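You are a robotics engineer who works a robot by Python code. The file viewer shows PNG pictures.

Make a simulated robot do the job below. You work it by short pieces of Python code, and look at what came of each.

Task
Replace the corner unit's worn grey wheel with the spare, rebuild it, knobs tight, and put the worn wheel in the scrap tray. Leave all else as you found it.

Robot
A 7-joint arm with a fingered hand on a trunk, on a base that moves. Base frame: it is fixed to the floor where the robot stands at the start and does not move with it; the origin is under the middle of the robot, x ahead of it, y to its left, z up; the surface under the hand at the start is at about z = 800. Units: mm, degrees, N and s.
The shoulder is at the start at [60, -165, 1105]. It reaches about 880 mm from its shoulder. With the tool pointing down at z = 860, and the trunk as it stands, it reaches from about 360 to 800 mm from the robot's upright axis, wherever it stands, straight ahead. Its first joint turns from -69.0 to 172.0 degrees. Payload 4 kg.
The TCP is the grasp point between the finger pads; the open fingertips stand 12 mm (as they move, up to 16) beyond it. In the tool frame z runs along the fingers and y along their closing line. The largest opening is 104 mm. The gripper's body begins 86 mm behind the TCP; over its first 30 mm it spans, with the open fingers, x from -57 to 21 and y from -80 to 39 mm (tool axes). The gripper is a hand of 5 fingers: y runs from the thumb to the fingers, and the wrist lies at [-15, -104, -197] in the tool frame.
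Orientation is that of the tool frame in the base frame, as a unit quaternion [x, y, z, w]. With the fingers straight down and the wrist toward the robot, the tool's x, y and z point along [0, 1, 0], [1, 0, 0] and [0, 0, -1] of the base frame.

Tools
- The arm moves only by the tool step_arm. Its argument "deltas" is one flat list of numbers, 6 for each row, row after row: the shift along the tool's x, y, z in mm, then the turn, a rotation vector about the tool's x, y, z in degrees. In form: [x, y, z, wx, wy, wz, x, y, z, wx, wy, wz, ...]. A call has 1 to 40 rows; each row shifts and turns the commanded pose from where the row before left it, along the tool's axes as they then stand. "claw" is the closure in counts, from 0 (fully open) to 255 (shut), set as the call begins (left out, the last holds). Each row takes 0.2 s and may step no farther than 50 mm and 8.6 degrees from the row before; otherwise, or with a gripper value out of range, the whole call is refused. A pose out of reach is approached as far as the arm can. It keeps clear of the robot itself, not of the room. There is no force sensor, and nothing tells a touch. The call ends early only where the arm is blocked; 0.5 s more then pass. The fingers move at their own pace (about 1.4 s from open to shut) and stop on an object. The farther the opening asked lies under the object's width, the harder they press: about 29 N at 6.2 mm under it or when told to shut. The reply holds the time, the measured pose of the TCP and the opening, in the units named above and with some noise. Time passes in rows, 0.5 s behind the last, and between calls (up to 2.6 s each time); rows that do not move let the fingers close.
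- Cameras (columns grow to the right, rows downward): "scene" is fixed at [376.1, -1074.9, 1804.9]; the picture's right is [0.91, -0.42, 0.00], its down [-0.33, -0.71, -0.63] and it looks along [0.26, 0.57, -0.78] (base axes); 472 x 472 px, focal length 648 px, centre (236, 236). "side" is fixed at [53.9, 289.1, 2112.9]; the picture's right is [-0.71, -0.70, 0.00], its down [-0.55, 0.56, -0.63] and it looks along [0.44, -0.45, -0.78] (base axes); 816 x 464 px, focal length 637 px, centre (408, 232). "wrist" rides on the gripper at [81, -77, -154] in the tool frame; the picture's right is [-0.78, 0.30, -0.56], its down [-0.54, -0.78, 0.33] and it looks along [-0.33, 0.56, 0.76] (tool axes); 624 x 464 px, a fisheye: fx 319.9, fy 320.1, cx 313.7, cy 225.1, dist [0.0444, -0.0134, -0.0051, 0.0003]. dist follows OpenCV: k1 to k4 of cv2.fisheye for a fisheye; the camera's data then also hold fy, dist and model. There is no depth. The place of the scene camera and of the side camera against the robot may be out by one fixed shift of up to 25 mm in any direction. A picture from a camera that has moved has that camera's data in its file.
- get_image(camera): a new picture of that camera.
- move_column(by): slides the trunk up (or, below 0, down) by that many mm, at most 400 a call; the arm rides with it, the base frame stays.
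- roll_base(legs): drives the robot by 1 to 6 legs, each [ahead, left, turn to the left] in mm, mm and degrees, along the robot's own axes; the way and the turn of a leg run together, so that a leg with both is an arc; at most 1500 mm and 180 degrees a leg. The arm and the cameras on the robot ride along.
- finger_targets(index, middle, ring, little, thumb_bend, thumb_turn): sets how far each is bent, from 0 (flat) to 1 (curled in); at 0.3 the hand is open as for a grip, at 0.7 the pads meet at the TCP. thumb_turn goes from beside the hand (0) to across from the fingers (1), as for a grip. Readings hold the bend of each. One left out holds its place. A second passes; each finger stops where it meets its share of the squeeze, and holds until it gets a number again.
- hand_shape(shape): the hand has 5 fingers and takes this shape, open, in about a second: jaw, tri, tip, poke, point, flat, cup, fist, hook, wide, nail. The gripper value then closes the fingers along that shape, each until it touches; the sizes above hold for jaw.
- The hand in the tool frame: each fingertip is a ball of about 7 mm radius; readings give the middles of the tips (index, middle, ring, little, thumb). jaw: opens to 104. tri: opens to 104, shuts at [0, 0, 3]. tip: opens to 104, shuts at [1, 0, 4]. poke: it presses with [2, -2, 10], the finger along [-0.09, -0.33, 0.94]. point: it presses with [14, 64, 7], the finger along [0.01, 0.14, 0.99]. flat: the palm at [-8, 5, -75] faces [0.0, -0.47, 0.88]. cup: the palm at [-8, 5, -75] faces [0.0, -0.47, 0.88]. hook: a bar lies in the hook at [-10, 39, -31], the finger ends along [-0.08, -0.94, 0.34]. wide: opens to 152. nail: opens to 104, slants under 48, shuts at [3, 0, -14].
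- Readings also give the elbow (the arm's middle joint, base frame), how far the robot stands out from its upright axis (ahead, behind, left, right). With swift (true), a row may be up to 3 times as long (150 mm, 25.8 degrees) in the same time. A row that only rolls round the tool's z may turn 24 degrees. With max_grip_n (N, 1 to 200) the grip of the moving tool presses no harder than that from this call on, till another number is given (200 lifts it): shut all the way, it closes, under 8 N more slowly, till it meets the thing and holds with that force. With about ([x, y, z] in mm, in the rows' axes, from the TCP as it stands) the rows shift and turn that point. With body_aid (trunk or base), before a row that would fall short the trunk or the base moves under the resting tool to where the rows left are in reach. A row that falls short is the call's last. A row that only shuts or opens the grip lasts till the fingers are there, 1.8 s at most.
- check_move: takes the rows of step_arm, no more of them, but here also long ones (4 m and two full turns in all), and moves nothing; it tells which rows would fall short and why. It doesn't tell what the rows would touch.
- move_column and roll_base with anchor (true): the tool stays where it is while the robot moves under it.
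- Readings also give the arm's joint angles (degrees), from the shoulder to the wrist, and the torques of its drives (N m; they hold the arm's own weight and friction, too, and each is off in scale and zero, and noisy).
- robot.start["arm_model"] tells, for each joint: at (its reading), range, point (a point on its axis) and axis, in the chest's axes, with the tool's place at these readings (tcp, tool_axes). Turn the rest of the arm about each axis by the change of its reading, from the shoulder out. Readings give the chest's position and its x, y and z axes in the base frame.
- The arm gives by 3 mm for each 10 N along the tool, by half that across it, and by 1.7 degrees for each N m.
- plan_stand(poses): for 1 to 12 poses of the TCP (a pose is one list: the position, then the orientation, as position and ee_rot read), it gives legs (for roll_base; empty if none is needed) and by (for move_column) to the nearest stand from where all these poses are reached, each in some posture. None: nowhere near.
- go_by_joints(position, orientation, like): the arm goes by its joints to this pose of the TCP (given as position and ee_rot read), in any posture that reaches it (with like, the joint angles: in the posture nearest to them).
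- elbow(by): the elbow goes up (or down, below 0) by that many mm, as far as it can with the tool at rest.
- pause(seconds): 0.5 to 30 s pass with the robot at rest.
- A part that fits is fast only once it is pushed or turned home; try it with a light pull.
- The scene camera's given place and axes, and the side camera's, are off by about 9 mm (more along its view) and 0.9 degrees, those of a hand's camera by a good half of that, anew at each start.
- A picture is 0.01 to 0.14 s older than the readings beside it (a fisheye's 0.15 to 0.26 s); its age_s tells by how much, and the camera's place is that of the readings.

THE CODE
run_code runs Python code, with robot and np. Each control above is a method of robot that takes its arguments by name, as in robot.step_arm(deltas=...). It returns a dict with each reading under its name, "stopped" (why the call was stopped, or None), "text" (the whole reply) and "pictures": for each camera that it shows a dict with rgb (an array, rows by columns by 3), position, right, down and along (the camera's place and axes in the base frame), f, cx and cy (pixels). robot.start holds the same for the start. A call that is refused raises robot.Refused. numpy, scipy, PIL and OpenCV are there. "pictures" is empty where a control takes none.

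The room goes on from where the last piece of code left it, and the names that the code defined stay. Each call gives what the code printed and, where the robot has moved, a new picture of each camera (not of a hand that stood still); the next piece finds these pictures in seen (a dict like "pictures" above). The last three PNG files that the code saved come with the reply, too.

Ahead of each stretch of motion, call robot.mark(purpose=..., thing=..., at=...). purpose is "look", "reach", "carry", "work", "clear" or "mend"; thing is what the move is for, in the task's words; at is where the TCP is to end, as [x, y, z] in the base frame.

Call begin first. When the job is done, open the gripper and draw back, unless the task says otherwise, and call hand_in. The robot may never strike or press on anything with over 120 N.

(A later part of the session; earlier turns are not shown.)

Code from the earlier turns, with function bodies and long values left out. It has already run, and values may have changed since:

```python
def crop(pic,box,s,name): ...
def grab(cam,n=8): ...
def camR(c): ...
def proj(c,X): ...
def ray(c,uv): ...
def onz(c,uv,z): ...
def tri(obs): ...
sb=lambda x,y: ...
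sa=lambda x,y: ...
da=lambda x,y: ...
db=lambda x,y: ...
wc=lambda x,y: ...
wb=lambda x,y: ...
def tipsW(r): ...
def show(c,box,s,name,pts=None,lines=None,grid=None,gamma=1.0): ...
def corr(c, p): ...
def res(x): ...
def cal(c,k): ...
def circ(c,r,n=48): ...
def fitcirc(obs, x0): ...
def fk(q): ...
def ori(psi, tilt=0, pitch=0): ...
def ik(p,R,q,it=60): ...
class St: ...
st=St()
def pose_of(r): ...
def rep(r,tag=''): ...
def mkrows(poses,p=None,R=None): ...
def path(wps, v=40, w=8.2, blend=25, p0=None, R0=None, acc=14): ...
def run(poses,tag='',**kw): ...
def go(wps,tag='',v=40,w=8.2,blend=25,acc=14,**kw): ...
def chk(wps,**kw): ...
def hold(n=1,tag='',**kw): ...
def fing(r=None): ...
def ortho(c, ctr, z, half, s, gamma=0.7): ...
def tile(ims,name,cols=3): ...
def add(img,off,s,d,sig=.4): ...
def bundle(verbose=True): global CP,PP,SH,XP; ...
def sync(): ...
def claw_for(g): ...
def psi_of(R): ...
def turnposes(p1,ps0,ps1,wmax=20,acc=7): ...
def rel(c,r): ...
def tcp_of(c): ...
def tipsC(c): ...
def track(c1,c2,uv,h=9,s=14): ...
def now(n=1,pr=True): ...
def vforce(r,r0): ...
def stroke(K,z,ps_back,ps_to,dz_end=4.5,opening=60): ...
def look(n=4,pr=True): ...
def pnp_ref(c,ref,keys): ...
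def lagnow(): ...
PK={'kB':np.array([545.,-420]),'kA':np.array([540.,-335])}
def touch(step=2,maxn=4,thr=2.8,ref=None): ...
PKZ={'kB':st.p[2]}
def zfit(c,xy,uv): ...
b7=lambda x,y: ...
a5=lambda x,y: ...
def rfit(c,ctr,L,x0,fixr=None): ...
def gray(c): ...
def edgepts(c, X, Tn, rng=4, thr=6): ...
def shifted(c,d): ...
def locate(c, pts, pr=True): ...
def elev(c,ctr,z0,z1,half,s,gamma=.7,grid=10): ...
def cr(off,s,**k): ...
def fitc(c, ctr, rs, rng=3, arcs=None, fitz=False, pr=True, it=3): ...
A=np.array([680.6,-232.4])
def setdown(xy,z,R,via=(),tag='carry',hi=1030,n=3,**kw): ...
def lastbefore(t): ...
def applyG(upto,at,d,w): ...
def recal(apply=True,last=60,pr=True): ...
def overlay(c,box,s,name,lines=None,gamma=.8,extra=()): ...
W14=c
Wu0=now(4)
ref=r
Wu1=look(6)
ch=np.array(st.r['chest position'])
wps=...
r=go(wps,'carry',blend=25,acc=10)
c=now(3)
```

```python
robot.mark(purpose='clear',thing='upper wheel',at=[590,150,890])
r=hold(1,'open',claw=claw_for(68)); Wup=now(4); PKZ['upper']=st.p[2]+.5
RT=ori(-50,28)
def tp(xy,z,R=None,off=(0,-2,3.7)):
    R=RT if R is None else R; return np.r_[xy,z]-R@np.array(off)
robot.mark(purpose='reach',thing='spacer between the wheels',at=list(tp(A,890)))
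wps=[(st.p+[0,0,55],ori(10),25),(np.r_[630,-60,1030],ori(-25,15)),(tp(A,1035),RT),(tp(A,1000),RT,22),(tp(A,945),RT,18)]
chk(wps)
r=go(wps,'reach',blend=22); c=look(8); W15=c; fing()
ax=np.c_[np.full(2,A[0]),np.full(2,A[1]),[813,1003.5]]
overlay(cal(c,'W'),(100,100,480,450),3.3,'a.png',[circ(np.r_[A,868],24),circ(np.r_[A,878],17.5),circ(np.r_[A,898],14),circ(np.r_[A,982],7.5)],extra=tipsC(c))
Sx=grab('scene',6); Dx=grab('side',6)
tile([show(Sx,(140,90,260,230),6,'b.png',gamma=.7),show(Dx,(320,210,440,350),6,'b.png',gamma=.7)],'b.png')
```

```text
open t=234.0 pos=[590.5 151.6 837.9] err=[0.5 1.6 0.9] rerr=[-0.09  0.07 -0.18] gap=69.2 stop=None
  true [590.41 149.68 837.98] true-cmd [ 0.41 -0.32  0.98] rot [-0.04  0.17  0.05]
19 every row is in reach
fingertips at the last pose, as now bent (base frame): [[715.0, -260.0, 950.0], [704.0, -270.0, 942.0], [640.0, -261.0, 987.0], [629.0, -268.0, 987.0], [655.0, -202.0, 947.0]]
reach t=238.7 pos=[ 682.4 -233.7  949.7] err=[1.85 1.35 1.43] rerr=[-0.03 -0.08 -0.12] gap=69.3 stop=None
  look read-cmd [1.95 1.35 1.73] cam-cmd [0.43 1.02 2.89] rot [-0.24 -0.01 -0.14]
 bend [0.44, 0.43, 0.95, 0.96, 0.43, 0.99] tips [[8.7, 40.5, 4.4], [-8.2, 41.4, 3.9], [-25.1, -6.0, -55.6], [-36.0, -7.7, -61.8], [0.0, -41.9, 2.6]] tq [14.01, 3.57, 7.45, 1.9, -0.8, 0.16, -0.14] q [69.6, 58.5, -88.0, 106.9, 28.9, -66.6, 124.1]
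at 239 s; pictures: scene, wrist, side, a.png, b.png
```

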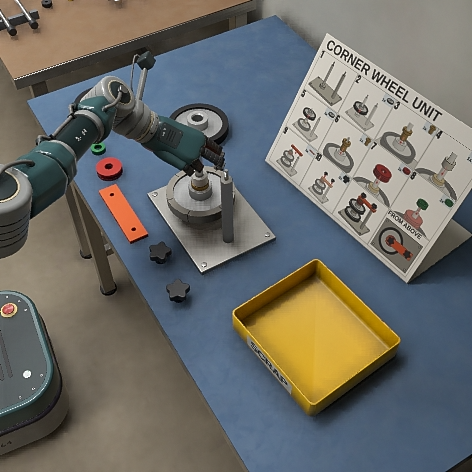

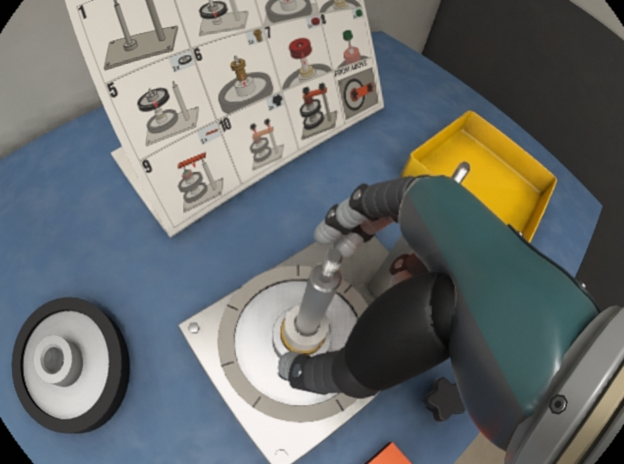

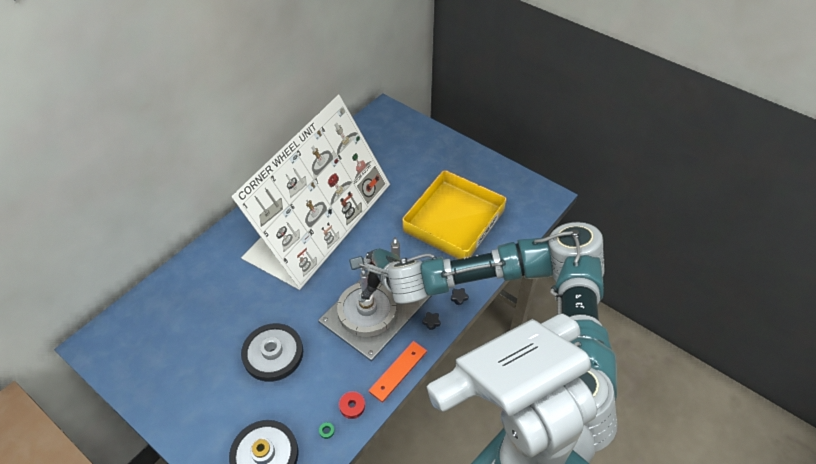

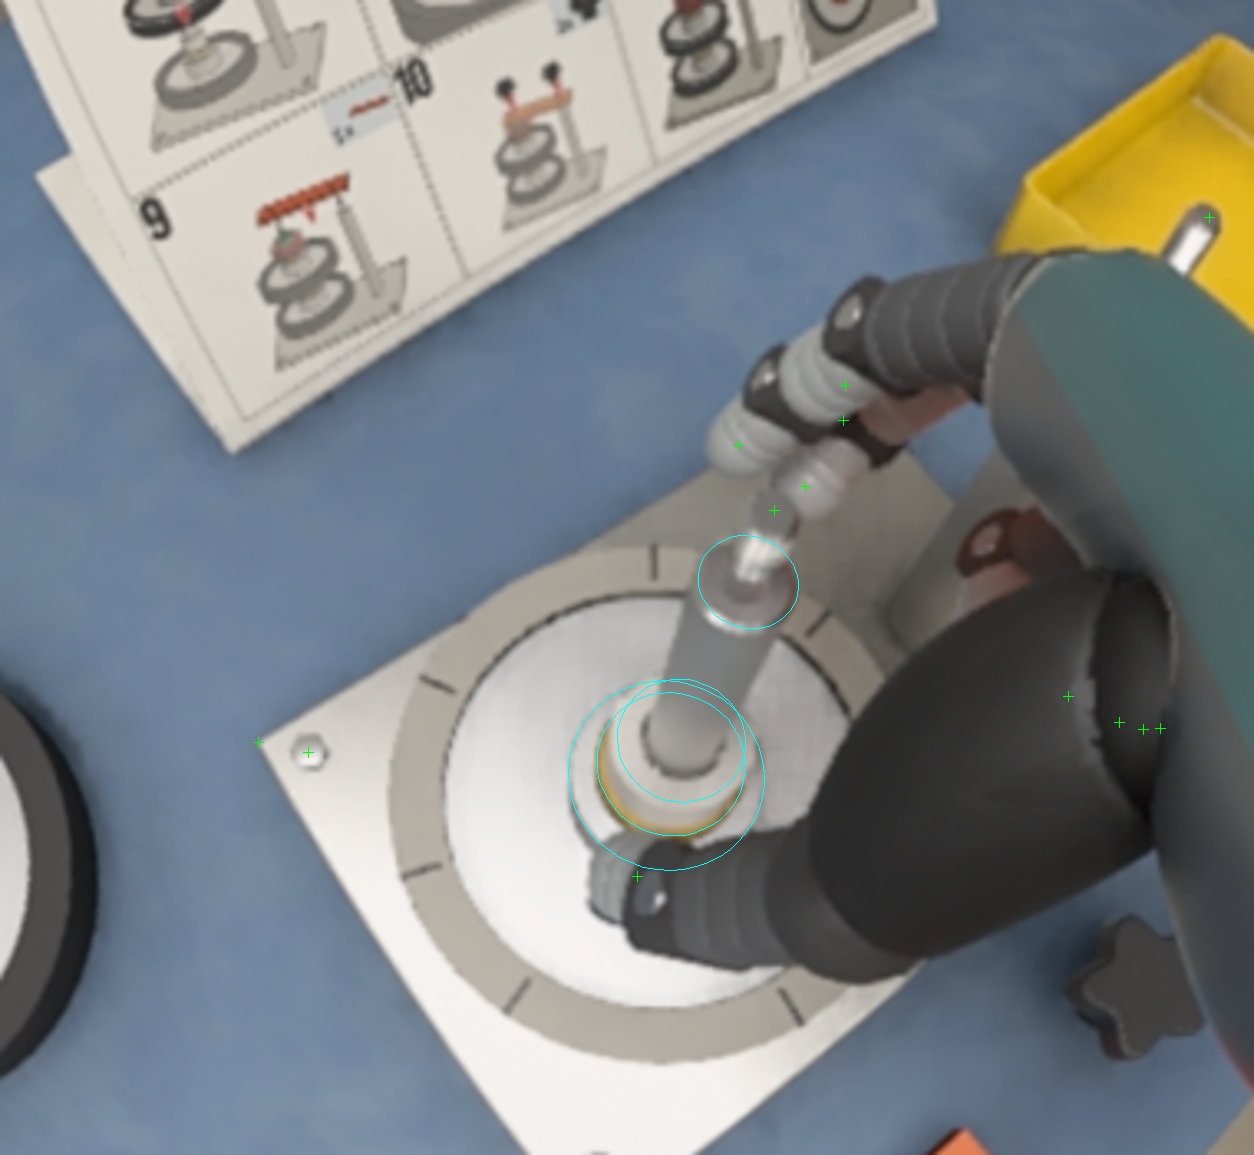

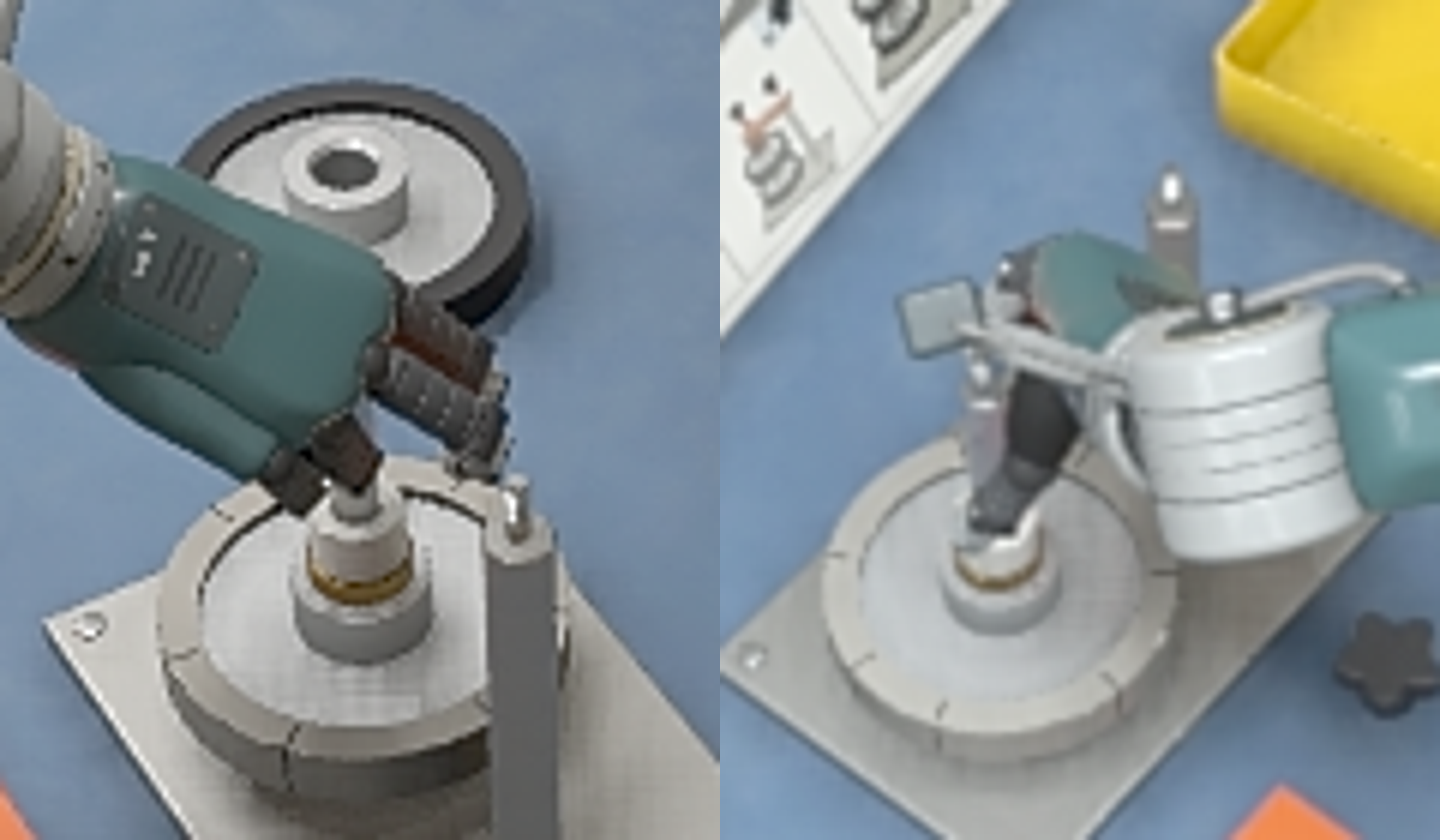

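```python
w15=locate(W15,cr((100,100),3.3,cFL=(259,741),sFL=(310,752),studA=(772,510),studB=(1207,217),bBL=(232,455)))
for z in(894,896,898): print(z,fitc(w15,A,[(z,15.8)],pr=False))
fitc(w15,A,[(850,70.3,-60,200)],fitz=True); fitc(w15,A,[(850,56,90,230),(846,56,-60,50)],fitz=True)
s_=cal(Sx,'S'); im=elev(s_,A,840,920,40,10); 
im2=show(s_,(175,160,225,210),16,'t.png',lines=[circ(np.r_[A,z],r_) for z,r_ in[(846,24),(868,24),(878,17.5),(898,16)]],gamma=.8)
im3=show(w15,(260,290,350,380),9,'t.png',lines=[circ(np.r_[A,z],r_) for z,r_ in[(868,24),(878,17.5),(897,16),(897,9)]],gamma=1.2)
tile([im2,im3],'t.png')
print(st.p)
```

```text
locate shift [-0.45  0.21  0.75] res [-0.1  0.2 -0.2 -0.   0.4 -0.1 -0.2  0.4 -0.4 -1.3] tcp [ 680.54 -233.82  951.91]
894 [ 680.6  -233.07    0.  ]
896 [ 680.32 -232.72    0.  ]
898 [ 680.01 -232.37    0.  ]
  fitc [ 680.25 -232.79    1.54] n 52 med 0.15
  fitc [ 680.11 -232.54    0.81] n 97 med 0.11
[ 680.55 -235.05  948.27]
at 239 s; pictures: t.png
```

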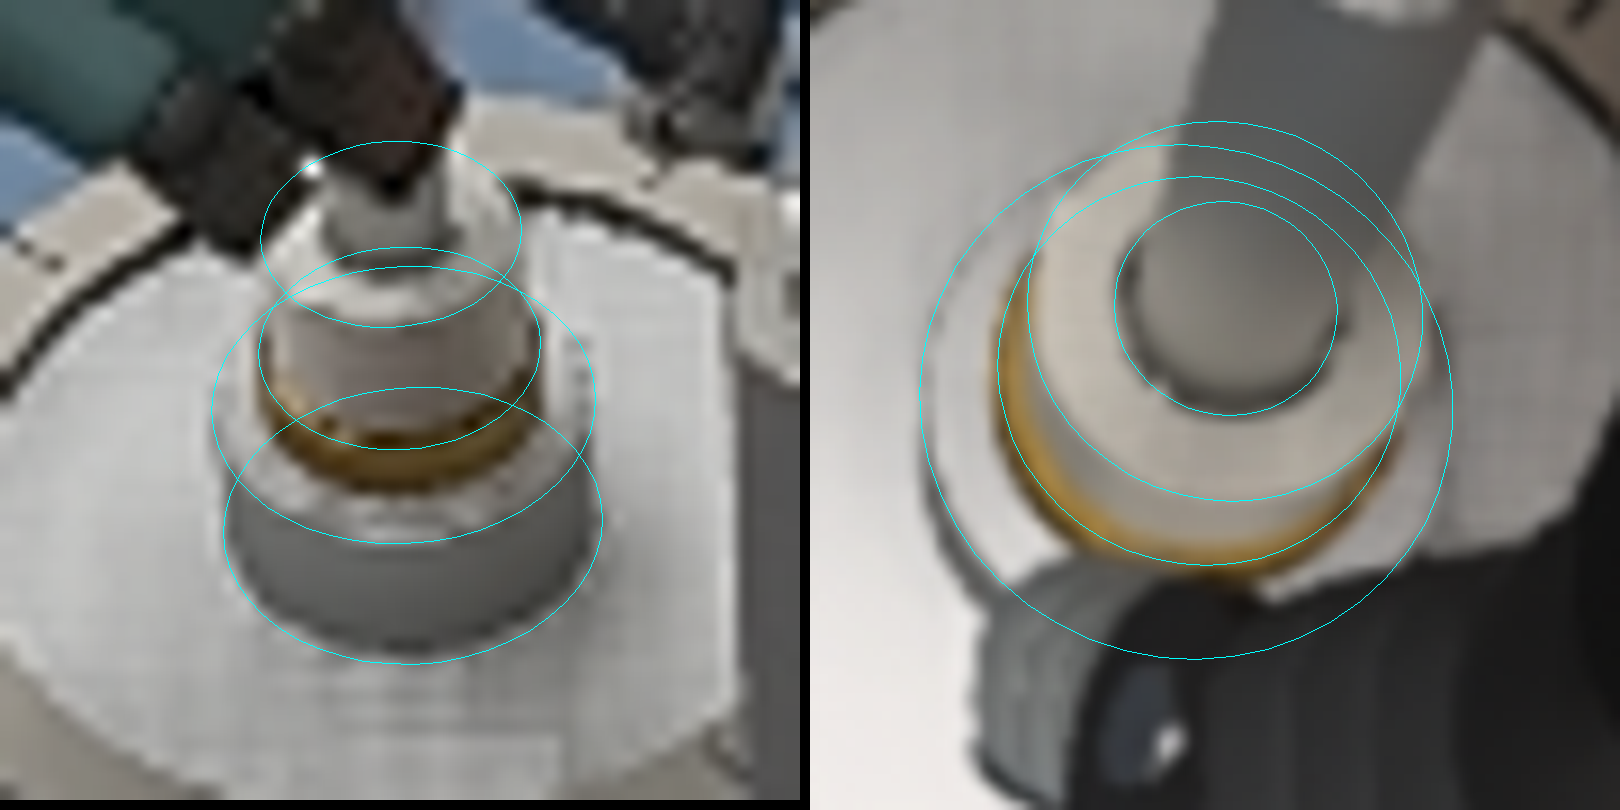

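```python
OFF=np.array([.3,1.1,2.3]); ref=st.r
r=go([(tp(A,890)-OFF,RT,14)],'reach',acc=6,claw=claw_for(54)); print(vforce(r,ref)[1]); c=look(6); W16=c; fing()
overlay(cal(c,'W'),(100,100,480,450),3.3,'a.png',[circ(np.r_[A,868],24),circ(np.r_[A,898],16),circ(np.r_[A,982],7.5)],extra=tipsC(c))
Sx=grab('scene',6); Dx=grab('side',6)
tile([show(Sx,(140,110,260,230),6,'b.png',gamma=.7),show(Dx,(320,230,440,350),6,'b.png',gamma=.7)],'b.png')
```

```text
reach t=240.7 pos=[ 682.  -238.4  892.1] err=[ 1.75 -2.25  1.13] rerr=[-0.14 -0.12 -0.15] gap=54.0 stop=None
[-0.87 -0.45  0.41]
  look read-cmd [ 1.85 -2.25  1.33] cam-cmd [ 1.32 -1.69  2.56] rot [-0.23  0.01 -0.17]
 bend [0.49, 0.49, 0.95, 0.96, 0.49, 1.0] tips [[9.0, 33.5, 3.8], [-8.7, 34.0, 4.1], [-25.1, -6.0, -55.6], [-36.0, -7.7, -61.8], [0.8, -35.4, 3.4]] tq [14.04, 3.98, 7.42, 1.84, -0.75, 0.11, -0.1] q [64.8, 56.2, -90.7, 101.8, 22.6, -61.5, 128.7]
at 241 s; pictures: scene, wrist, side, a.png, b.png
```

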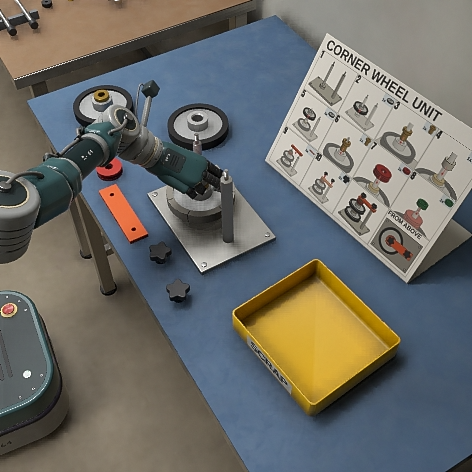

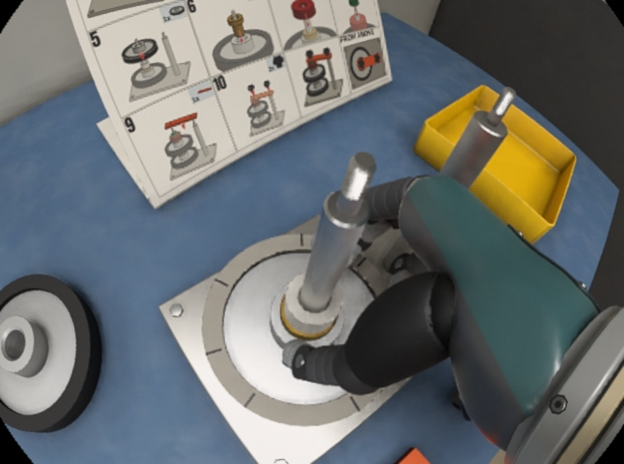

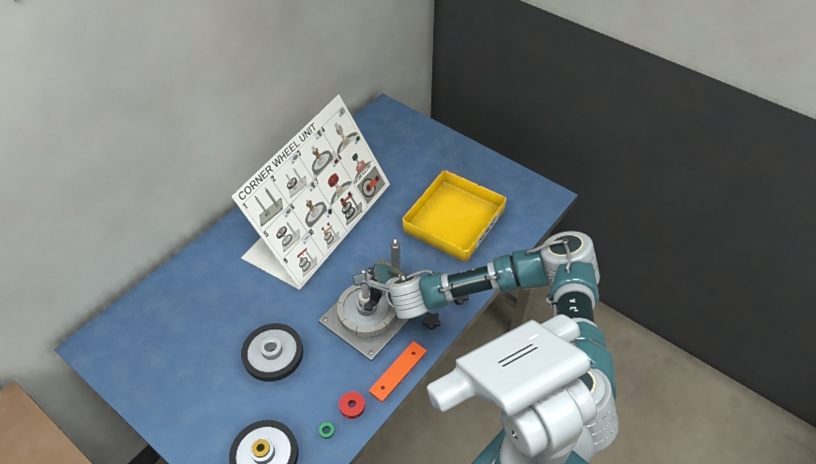

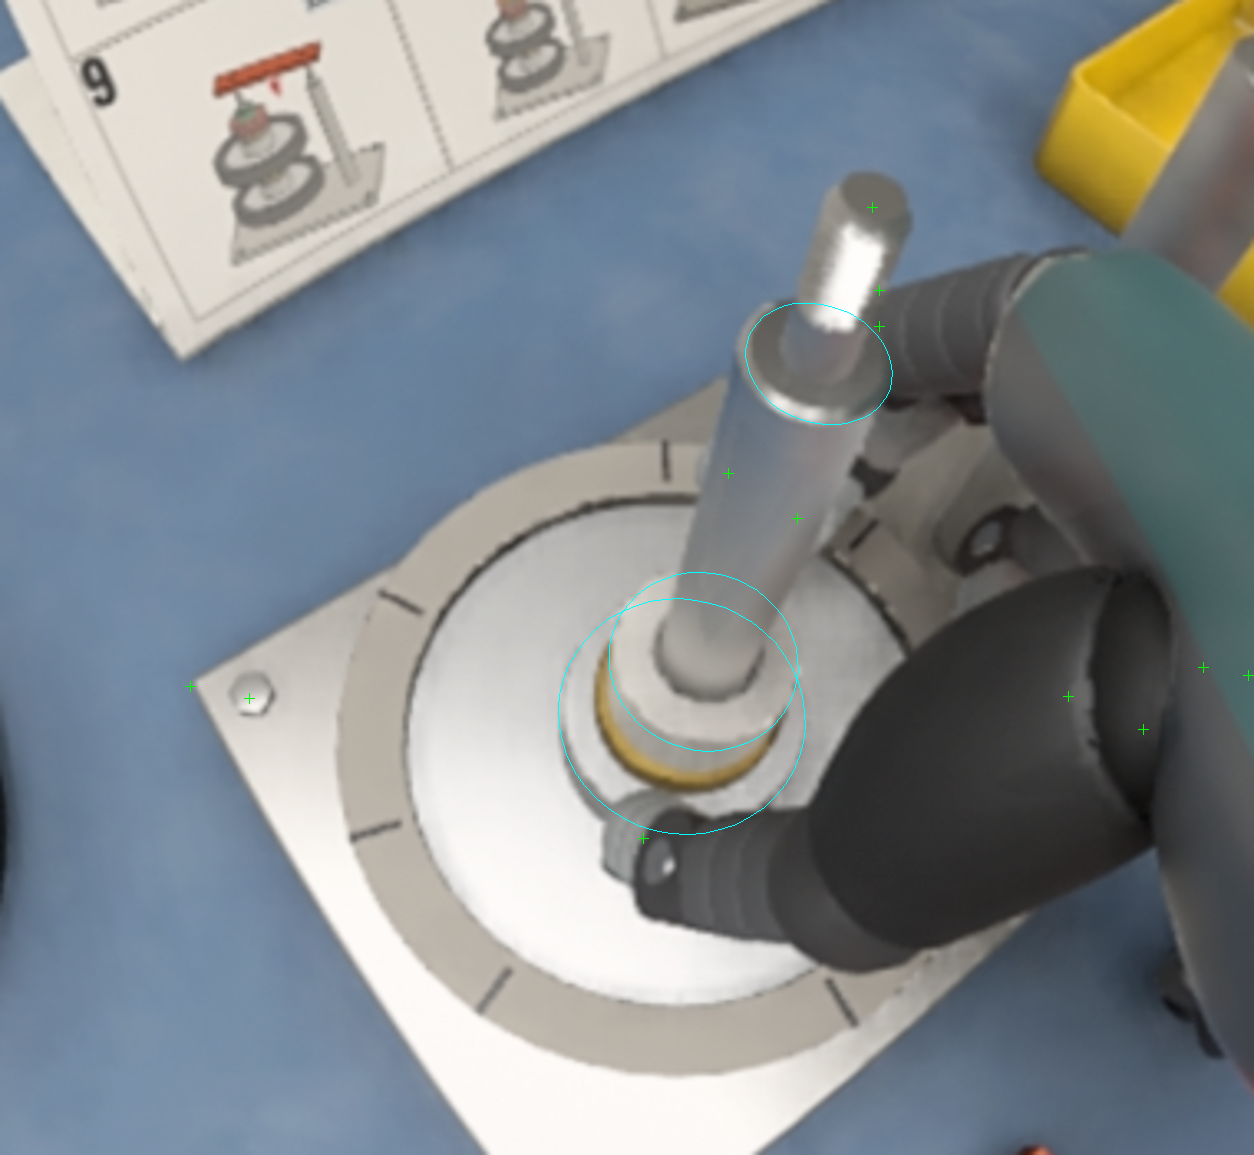

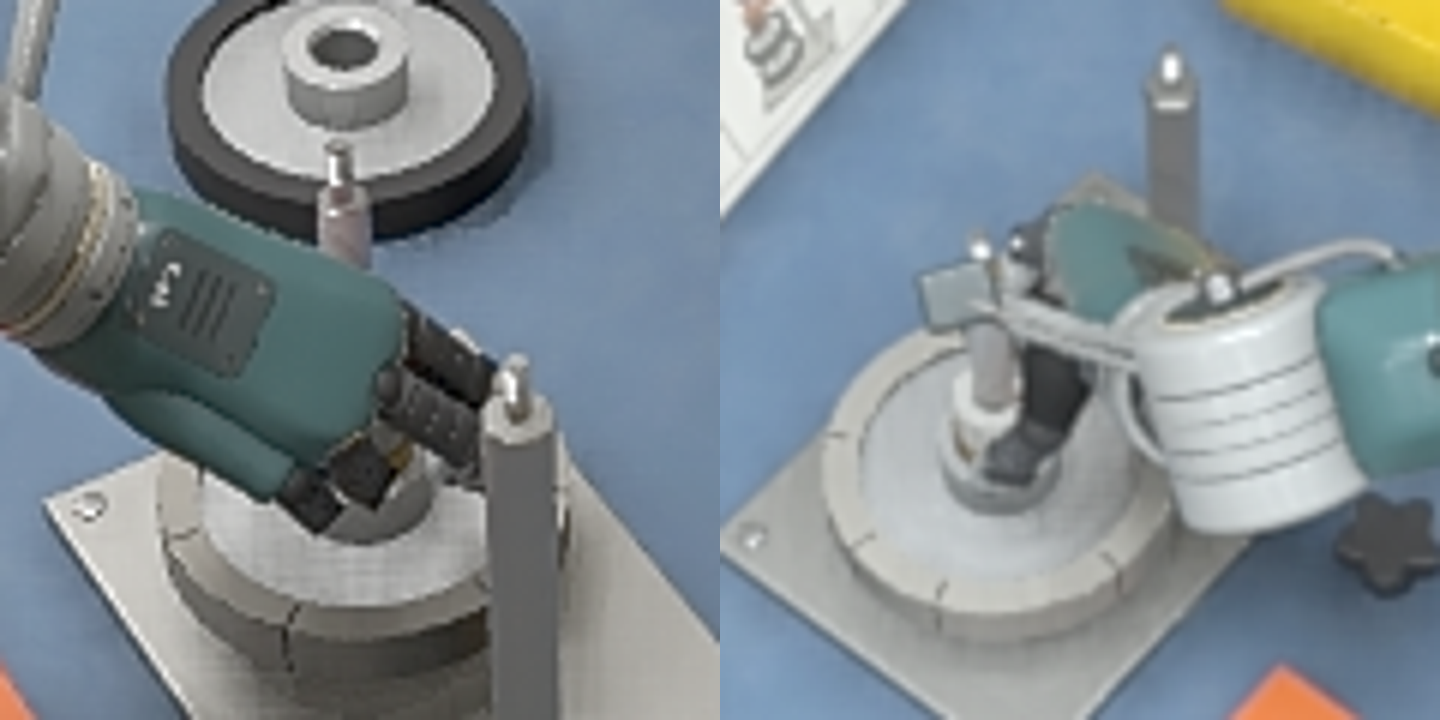

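```python
w16=locate(W16,cr((100,100),3.3,cFL=(194,682),sFL=(252,693),studA=(873,203),bBL=(183,360)))
def nudge(true,want,tag='centre',**kw):
    d=np.array(want)-np.array(true); print('  nudge',d); return run([(st.p+d,st.R)],tag,**kw)
r=nudge(w16['tcp'],tp(A,890))
r=hold(1,'grip',claw=255,max_grip_n=10); fing(); Ws0=now(4); ref=r
robot.mark(purpose='carry',thing='spacer between the wheels',at=list(tp(PK['spacer'],814)))
r=go([(st.p+[0,0,25],RT,9)],'lift0',acc=4); fing(); print(vforce(r,ref)[1]); c=now(3)
tile([show(k,(240,200,400,380),5,'a.png',gamma=.9) for k in(Ws0,c)],'a.png')
```

```text
locate shift [-1.05  1.17  0.86] res [ 0.1  0.1  0.3  0.4 -0.  -0.  -1.  -1.3] tcp [ 680.53 -236.68  894.39]
  nudge [ 0.03  1.63 -1.12]
centre t=241.6 pos=[ 681.3 -234.2  891.7] err=[1.02 0.32 1.86] rerr=[-0.2  -0.03 -0.04] gap=54.0 stop=None
grip t=243.5 pos=[ 680.8 -233.9  891.5] err=[0.52 0.62 1.66] rerr=[-0.18 -0.26 -0.29] gap=21.0 stop=None
 bend [0.61, 0.62, 0.99, 1.0, 0.6, 1.0] tips [[9.1, 17.2, 5.0], [-7.5, 17.4, 4.6], [-25.6, -7.4, -60.9], [-35.4, -7.3, -67.7], [-0.1, -22.8, 3.6]] tq [13.67, 4.43, 6.97, 1.7, -0.55, 0.2, -0.17] q [64.6, 55.9, -90.6, 101.8, 22.4, -61.7, 128.9]
  true [ 681.7  -235.01  893.04] true-cmd [ 1.41 -0.48  3.2 ] rot [-0.19 -0.06 -0.17]
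lift0 t=244.7 pos=[ 680.7 -236.   916.6] err=[ 0.42 -1.48  1.76] rerr=[-0.23 -0.27 -0.08] gap=22.2 stop=None
 bend [0.62, 0.63, 1.0, 1.0, 0.59, 1.0] tips [[9.0, 17.3, 3.6], [-8.3, 17.1, 4.3], [-25.2, -5.2, -65.4], [-36.5, -7.0, -69.5], [1.9, -22.7, 2.9]] tq [14.24, 5.01, 7.6, 1.32, -0.82, -0.16, -0.21] q [66.4, 57.4, -89.2, 104.4, 25.1, -63.8, 126.7]
[-0.29 -1.35  1.44]
  true [ 680.17 -236.12  918.27] true-cmd [-0.11 -1.6   3.42] rot [-0.25 -0.12 -0.19]
at 245 s; pictures: scene, wrist, side, a.png
```

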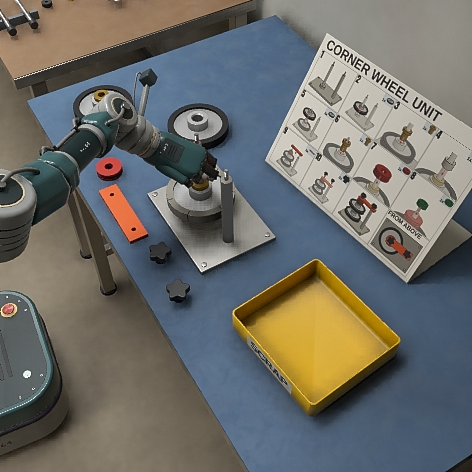

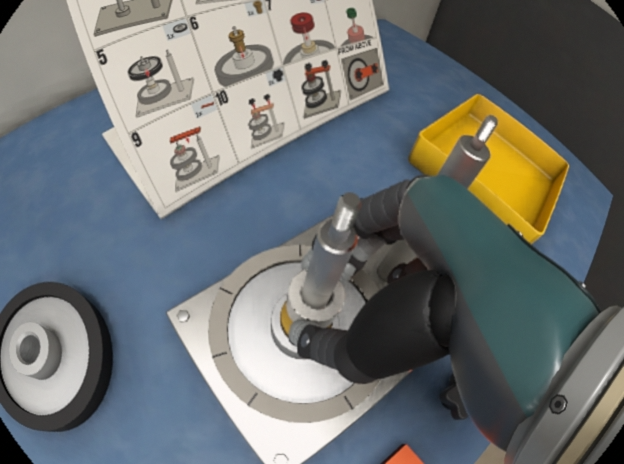

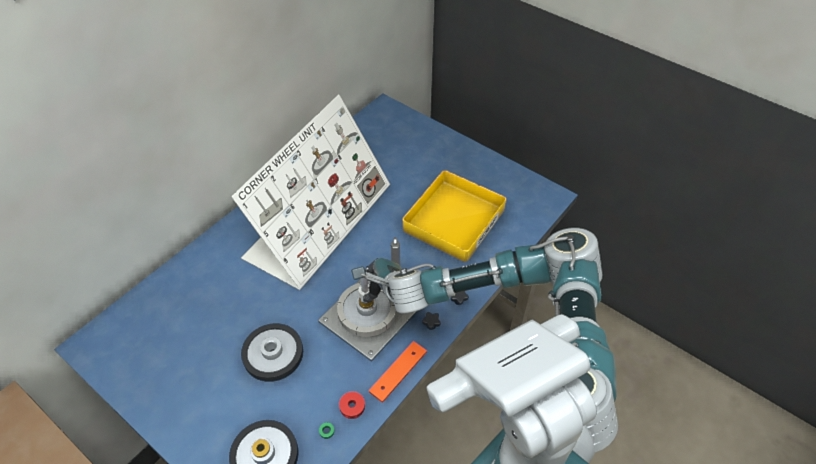

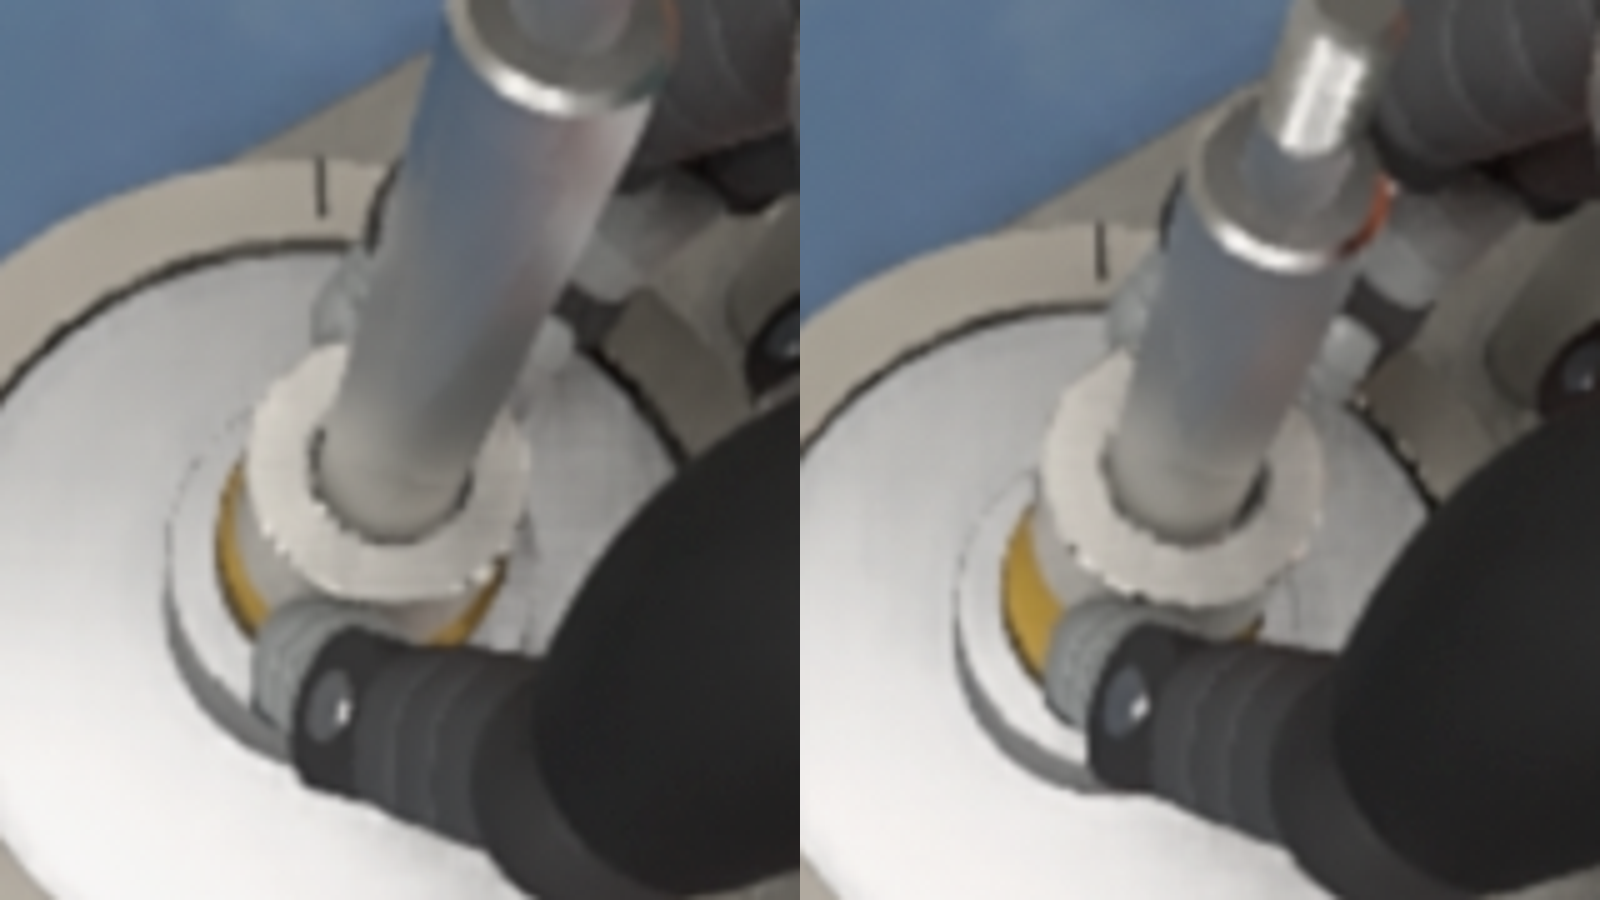

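```python
r=go([(st.p+[0,0,110],RT,16)],'lift',acc=6); fing(); Ws1=look(6)
tile([show(k,(240,200,400,380),5,'a.png',gamma=.9) for k in(Ws0,Ws1)],'a.png')
```

```text
lift t=247.1 pos=[ 680.7 -236.  1025. ] err=[ 0.42 -1.48  0.16] rerr=[-0.14 -0.12 -0.15] gap=22.3 stop=None
 bend [0.62, 0.63, 1.0, 1.0, 0.59, 1.0] tips [[9.0, 17.3, 3.6], [-8.3, 17.1, 4.3], [-25.2, -5.2, -65.4], [-36.5, -7.0, -69.5], [1.9, -22.7, 2.9]] tq [13.63, 1.94, 7.98, 1.01, -0.84, 0.23, -0.03] q [76.4, 60.9, -83.9, 111.0, 37.7, -72.7, 117.9]
  look read-cmd [ 0.52 -1.28  0.16] cam-cmd [ 0.32 -2.29  1.06] rot [-0.21 -0.1  -0.1 ]
at 248 s; pictures: scene, wrist, side, a.png
```

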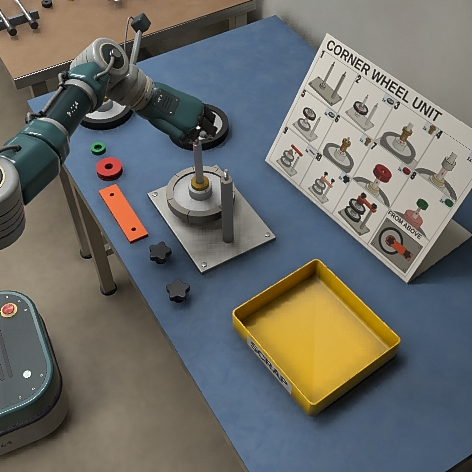

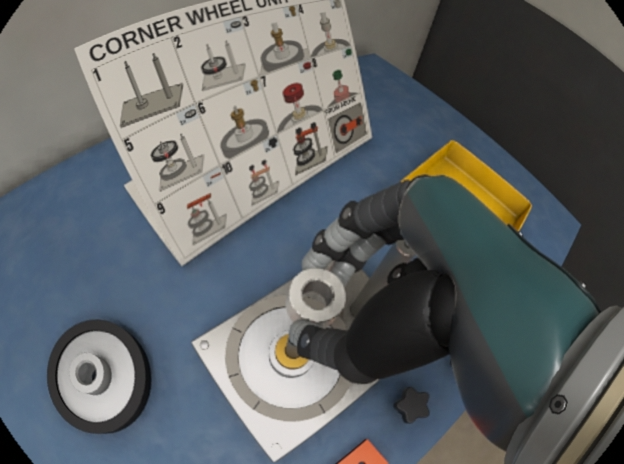

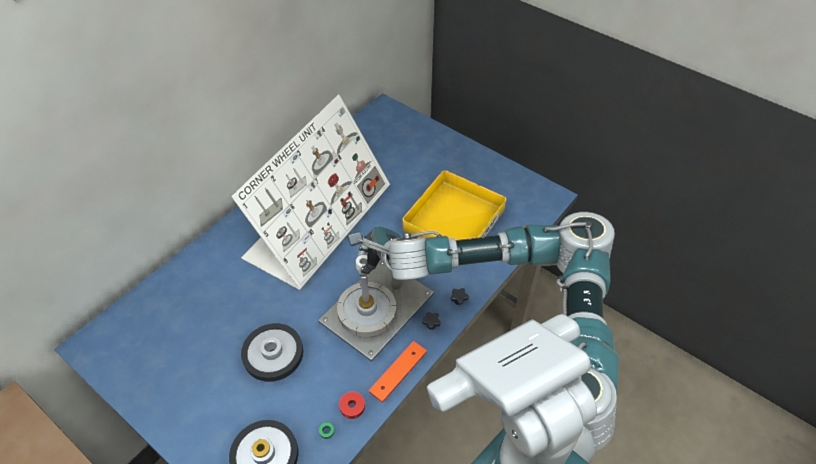

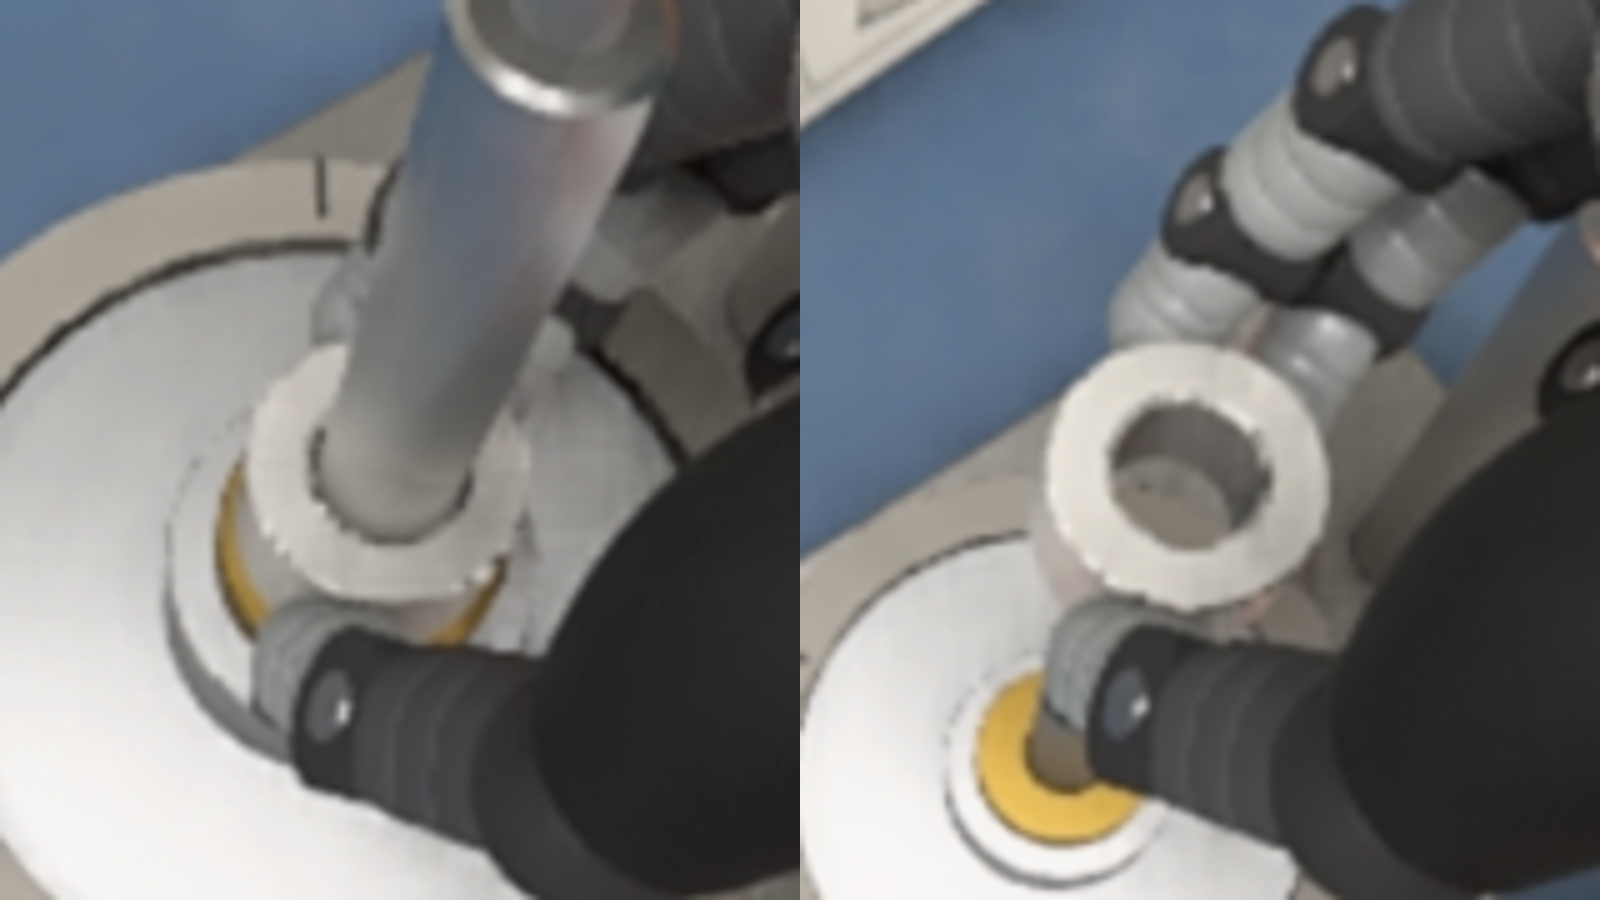

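```python
P_=tp(PK['spacer'],0)[:2]
wps=[(st.p+[-10,70,4],RT),(np.r_[P_+[0,-5],985],RT),(np.r_[P_,842],RT),(np.r_[P_,815.5],RT,12)]
r=go(wps,'carry',blend=22); touch(1.5,3,thr=2.2); fing(); PKZ['spacer']=st.p[2]+1; c=now(3)
robot.mark(purpose='clear',thing='spacer between the wheels',at=[*P_,860])
r=run([(st.p+[0,0,1],st.R)]*3,'open',claw=claw_for(54)); Wsp=now(4)
tile([show(k,(240,200,400,380),4,'a.png',gamma=.9) for k in(c,Wsp)],'a.png')
```

```text
carry t=250.5 pos=[645.6 -58.4 818. ] err=[ 0.65 -0.75  2.5 ] rerr=[-0.14 -0.12 -0.15] gap=22.2 stop=None
touch t=251.0 pos=[646.3 -57.7 817.4] err=[ 1.35 -0.05  3.4 ] rerr=[-0.21 -0.15 -0.28] gap=22.2 stop=None
   f [ 0.04  0.35 -1.09]
touch t=251.5 pos=[646.3 -57.8 817.1] err=[ 1.35 -0.15  4.6 ] rerr=[-0.23 -0.27 -0.08] gap=22.7 stop=None
   f [-1.46 -0.03 -2.27]
 bend [0.62, 0.63, 1.0, 1.0, 0.59, 1.0] tips [[9.0, 17.3, 3.6], [-8.3, 17.1, 4.3], [-25.2, -4.1, -64.1], [-36.5, -7.0, -69.5], [0.0, -22.6, 3.4]] tq [12.73, 1.2, 5.47, 3.16, -0.31, -0.16, -0.17] q [58.9, 31.1, -97.3, 96.3, 12.4, -77.4, 145.3]
  true [646.23 -58.36 817.55] true-cmd [ 1.28 -0.71  5.05] rot [-0.27 -0.2  -0.07]
open t=252.6 pos=[645.6 -57.1 815.1] err=[0.65 0.55 1.6 ] rerr=[-0.23 -0.27 -0.08] gap=49.4 stop=None
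  true [645.98 -57.89 817.15] true-cmd [ 1.02 -0.24  3.65] rot [-0.25 -0.12 -0.07]
at 253 s; pictures: scene, wrist, side, a.png
```

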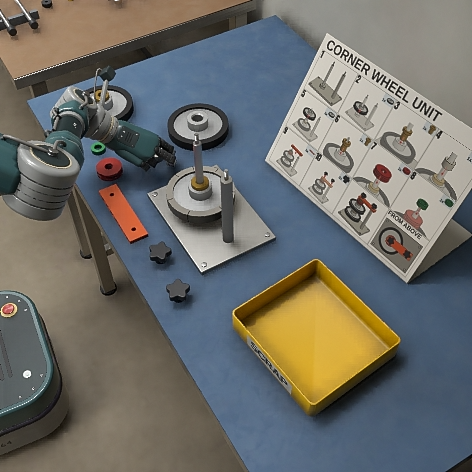

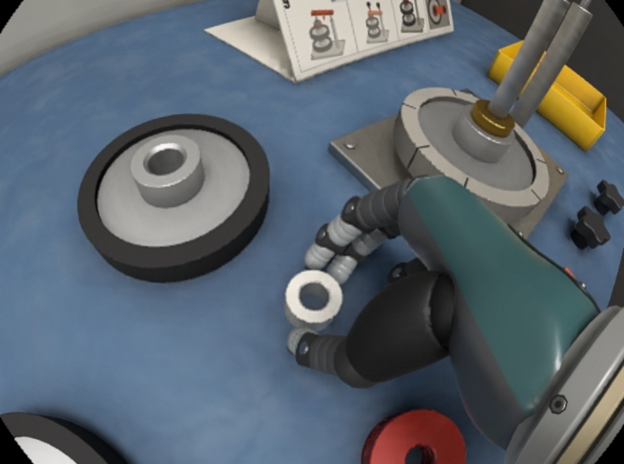

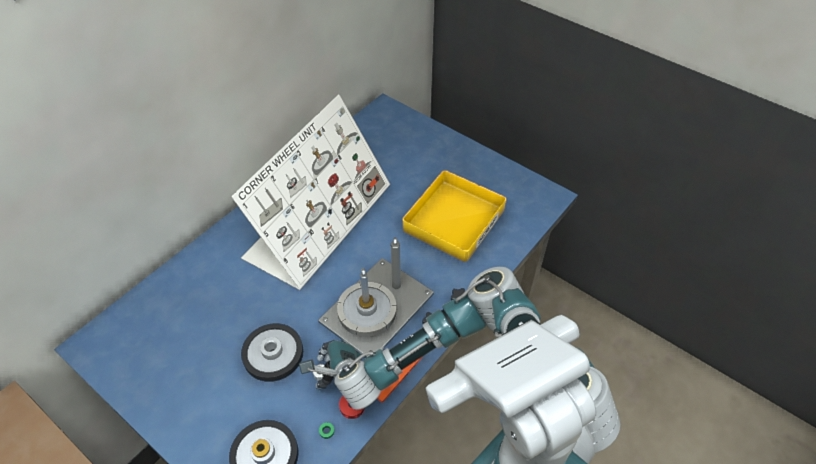

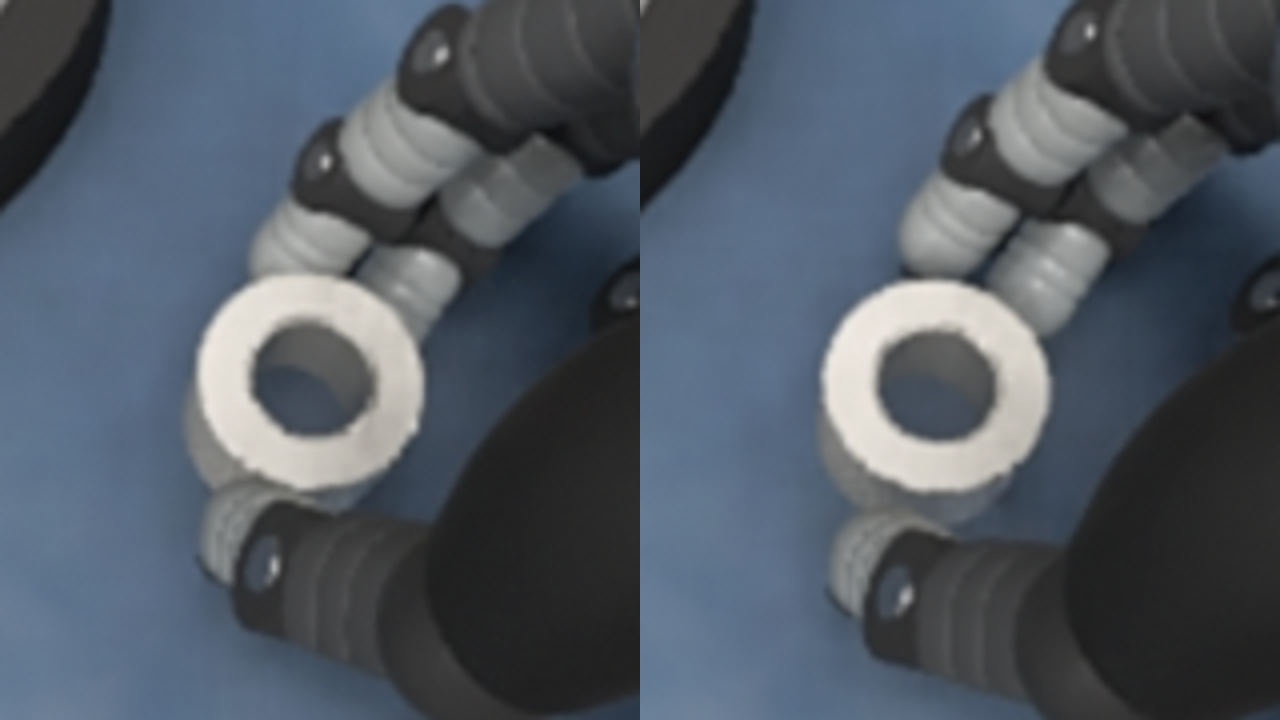

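```python
RW=ori(-50,25); OFF=np.array([.7,-.5,2.3])
robot.mark(purpose='reach',thing='worn grey wheel',at=list(tp(A,859,RW)))
ref=st.r
wps=[(st.p+[0,0,40],RT,22),(np.r_[650,-100,1025],RW),(tp(A,1032,RW)-OFF,RW),(tp(A,980,RW)-OFF,RW,24),(tp(A,900,RW)-OFF,RW,20),(tp(A,860,RW)-OFF,RW,12)]
r=go(wps,'reach',blend=20,claw=claw_for(68)); c=look(6); W17=c; fing()
overlay(cal(c,'W'),(100,60,480,450),3,'a.png',[circ(np.r_[A,868],24),circ(np.r_[A,878],17.5),circ(np.r_[A,982],7.5)],extra=tipsC(c))
Sx=grab('scene',6); Dx=grab('side',6)
tile([show(Sx,(140,120,260,240),6,'b.png',gamma=.7),show(Dx,(320,230,440,350),6,'b.png',gamma=.7)],'b.png')
```

```text
reach t=257.2 pos=[ 681.  -234.9  861.8] err=[ 1.01 -0.46  0.75] rerr=[-0.25  0.09 -0.15] gap=70.4 stop=None
  look read-cmd [ 1.01 -0.46  0.55] cam-cmd [-0.68 -0.88  3.31] rot [-0.25  0.03 -0.02]
 bend [0.44, 0.44, 0.95, 0.96, 0.42, 0.99] tips [[8.4, 41.1, 4.4], [-7.6, 41.4, 4.5], [-24.1, -6.7, -54.8], [-36.9, -9.4, -62.3], [-0.1, -40.9, 3.7]] tq [12.81, 5.03, 5.71, 1.98, -0.36, -0.07, -0.17] q [62.5, 53.2, -91.4, 97.9, 21.8, -61.6, 127.9]
at 258 s; pictures: scene, wrist, side, a.png, b.png
```

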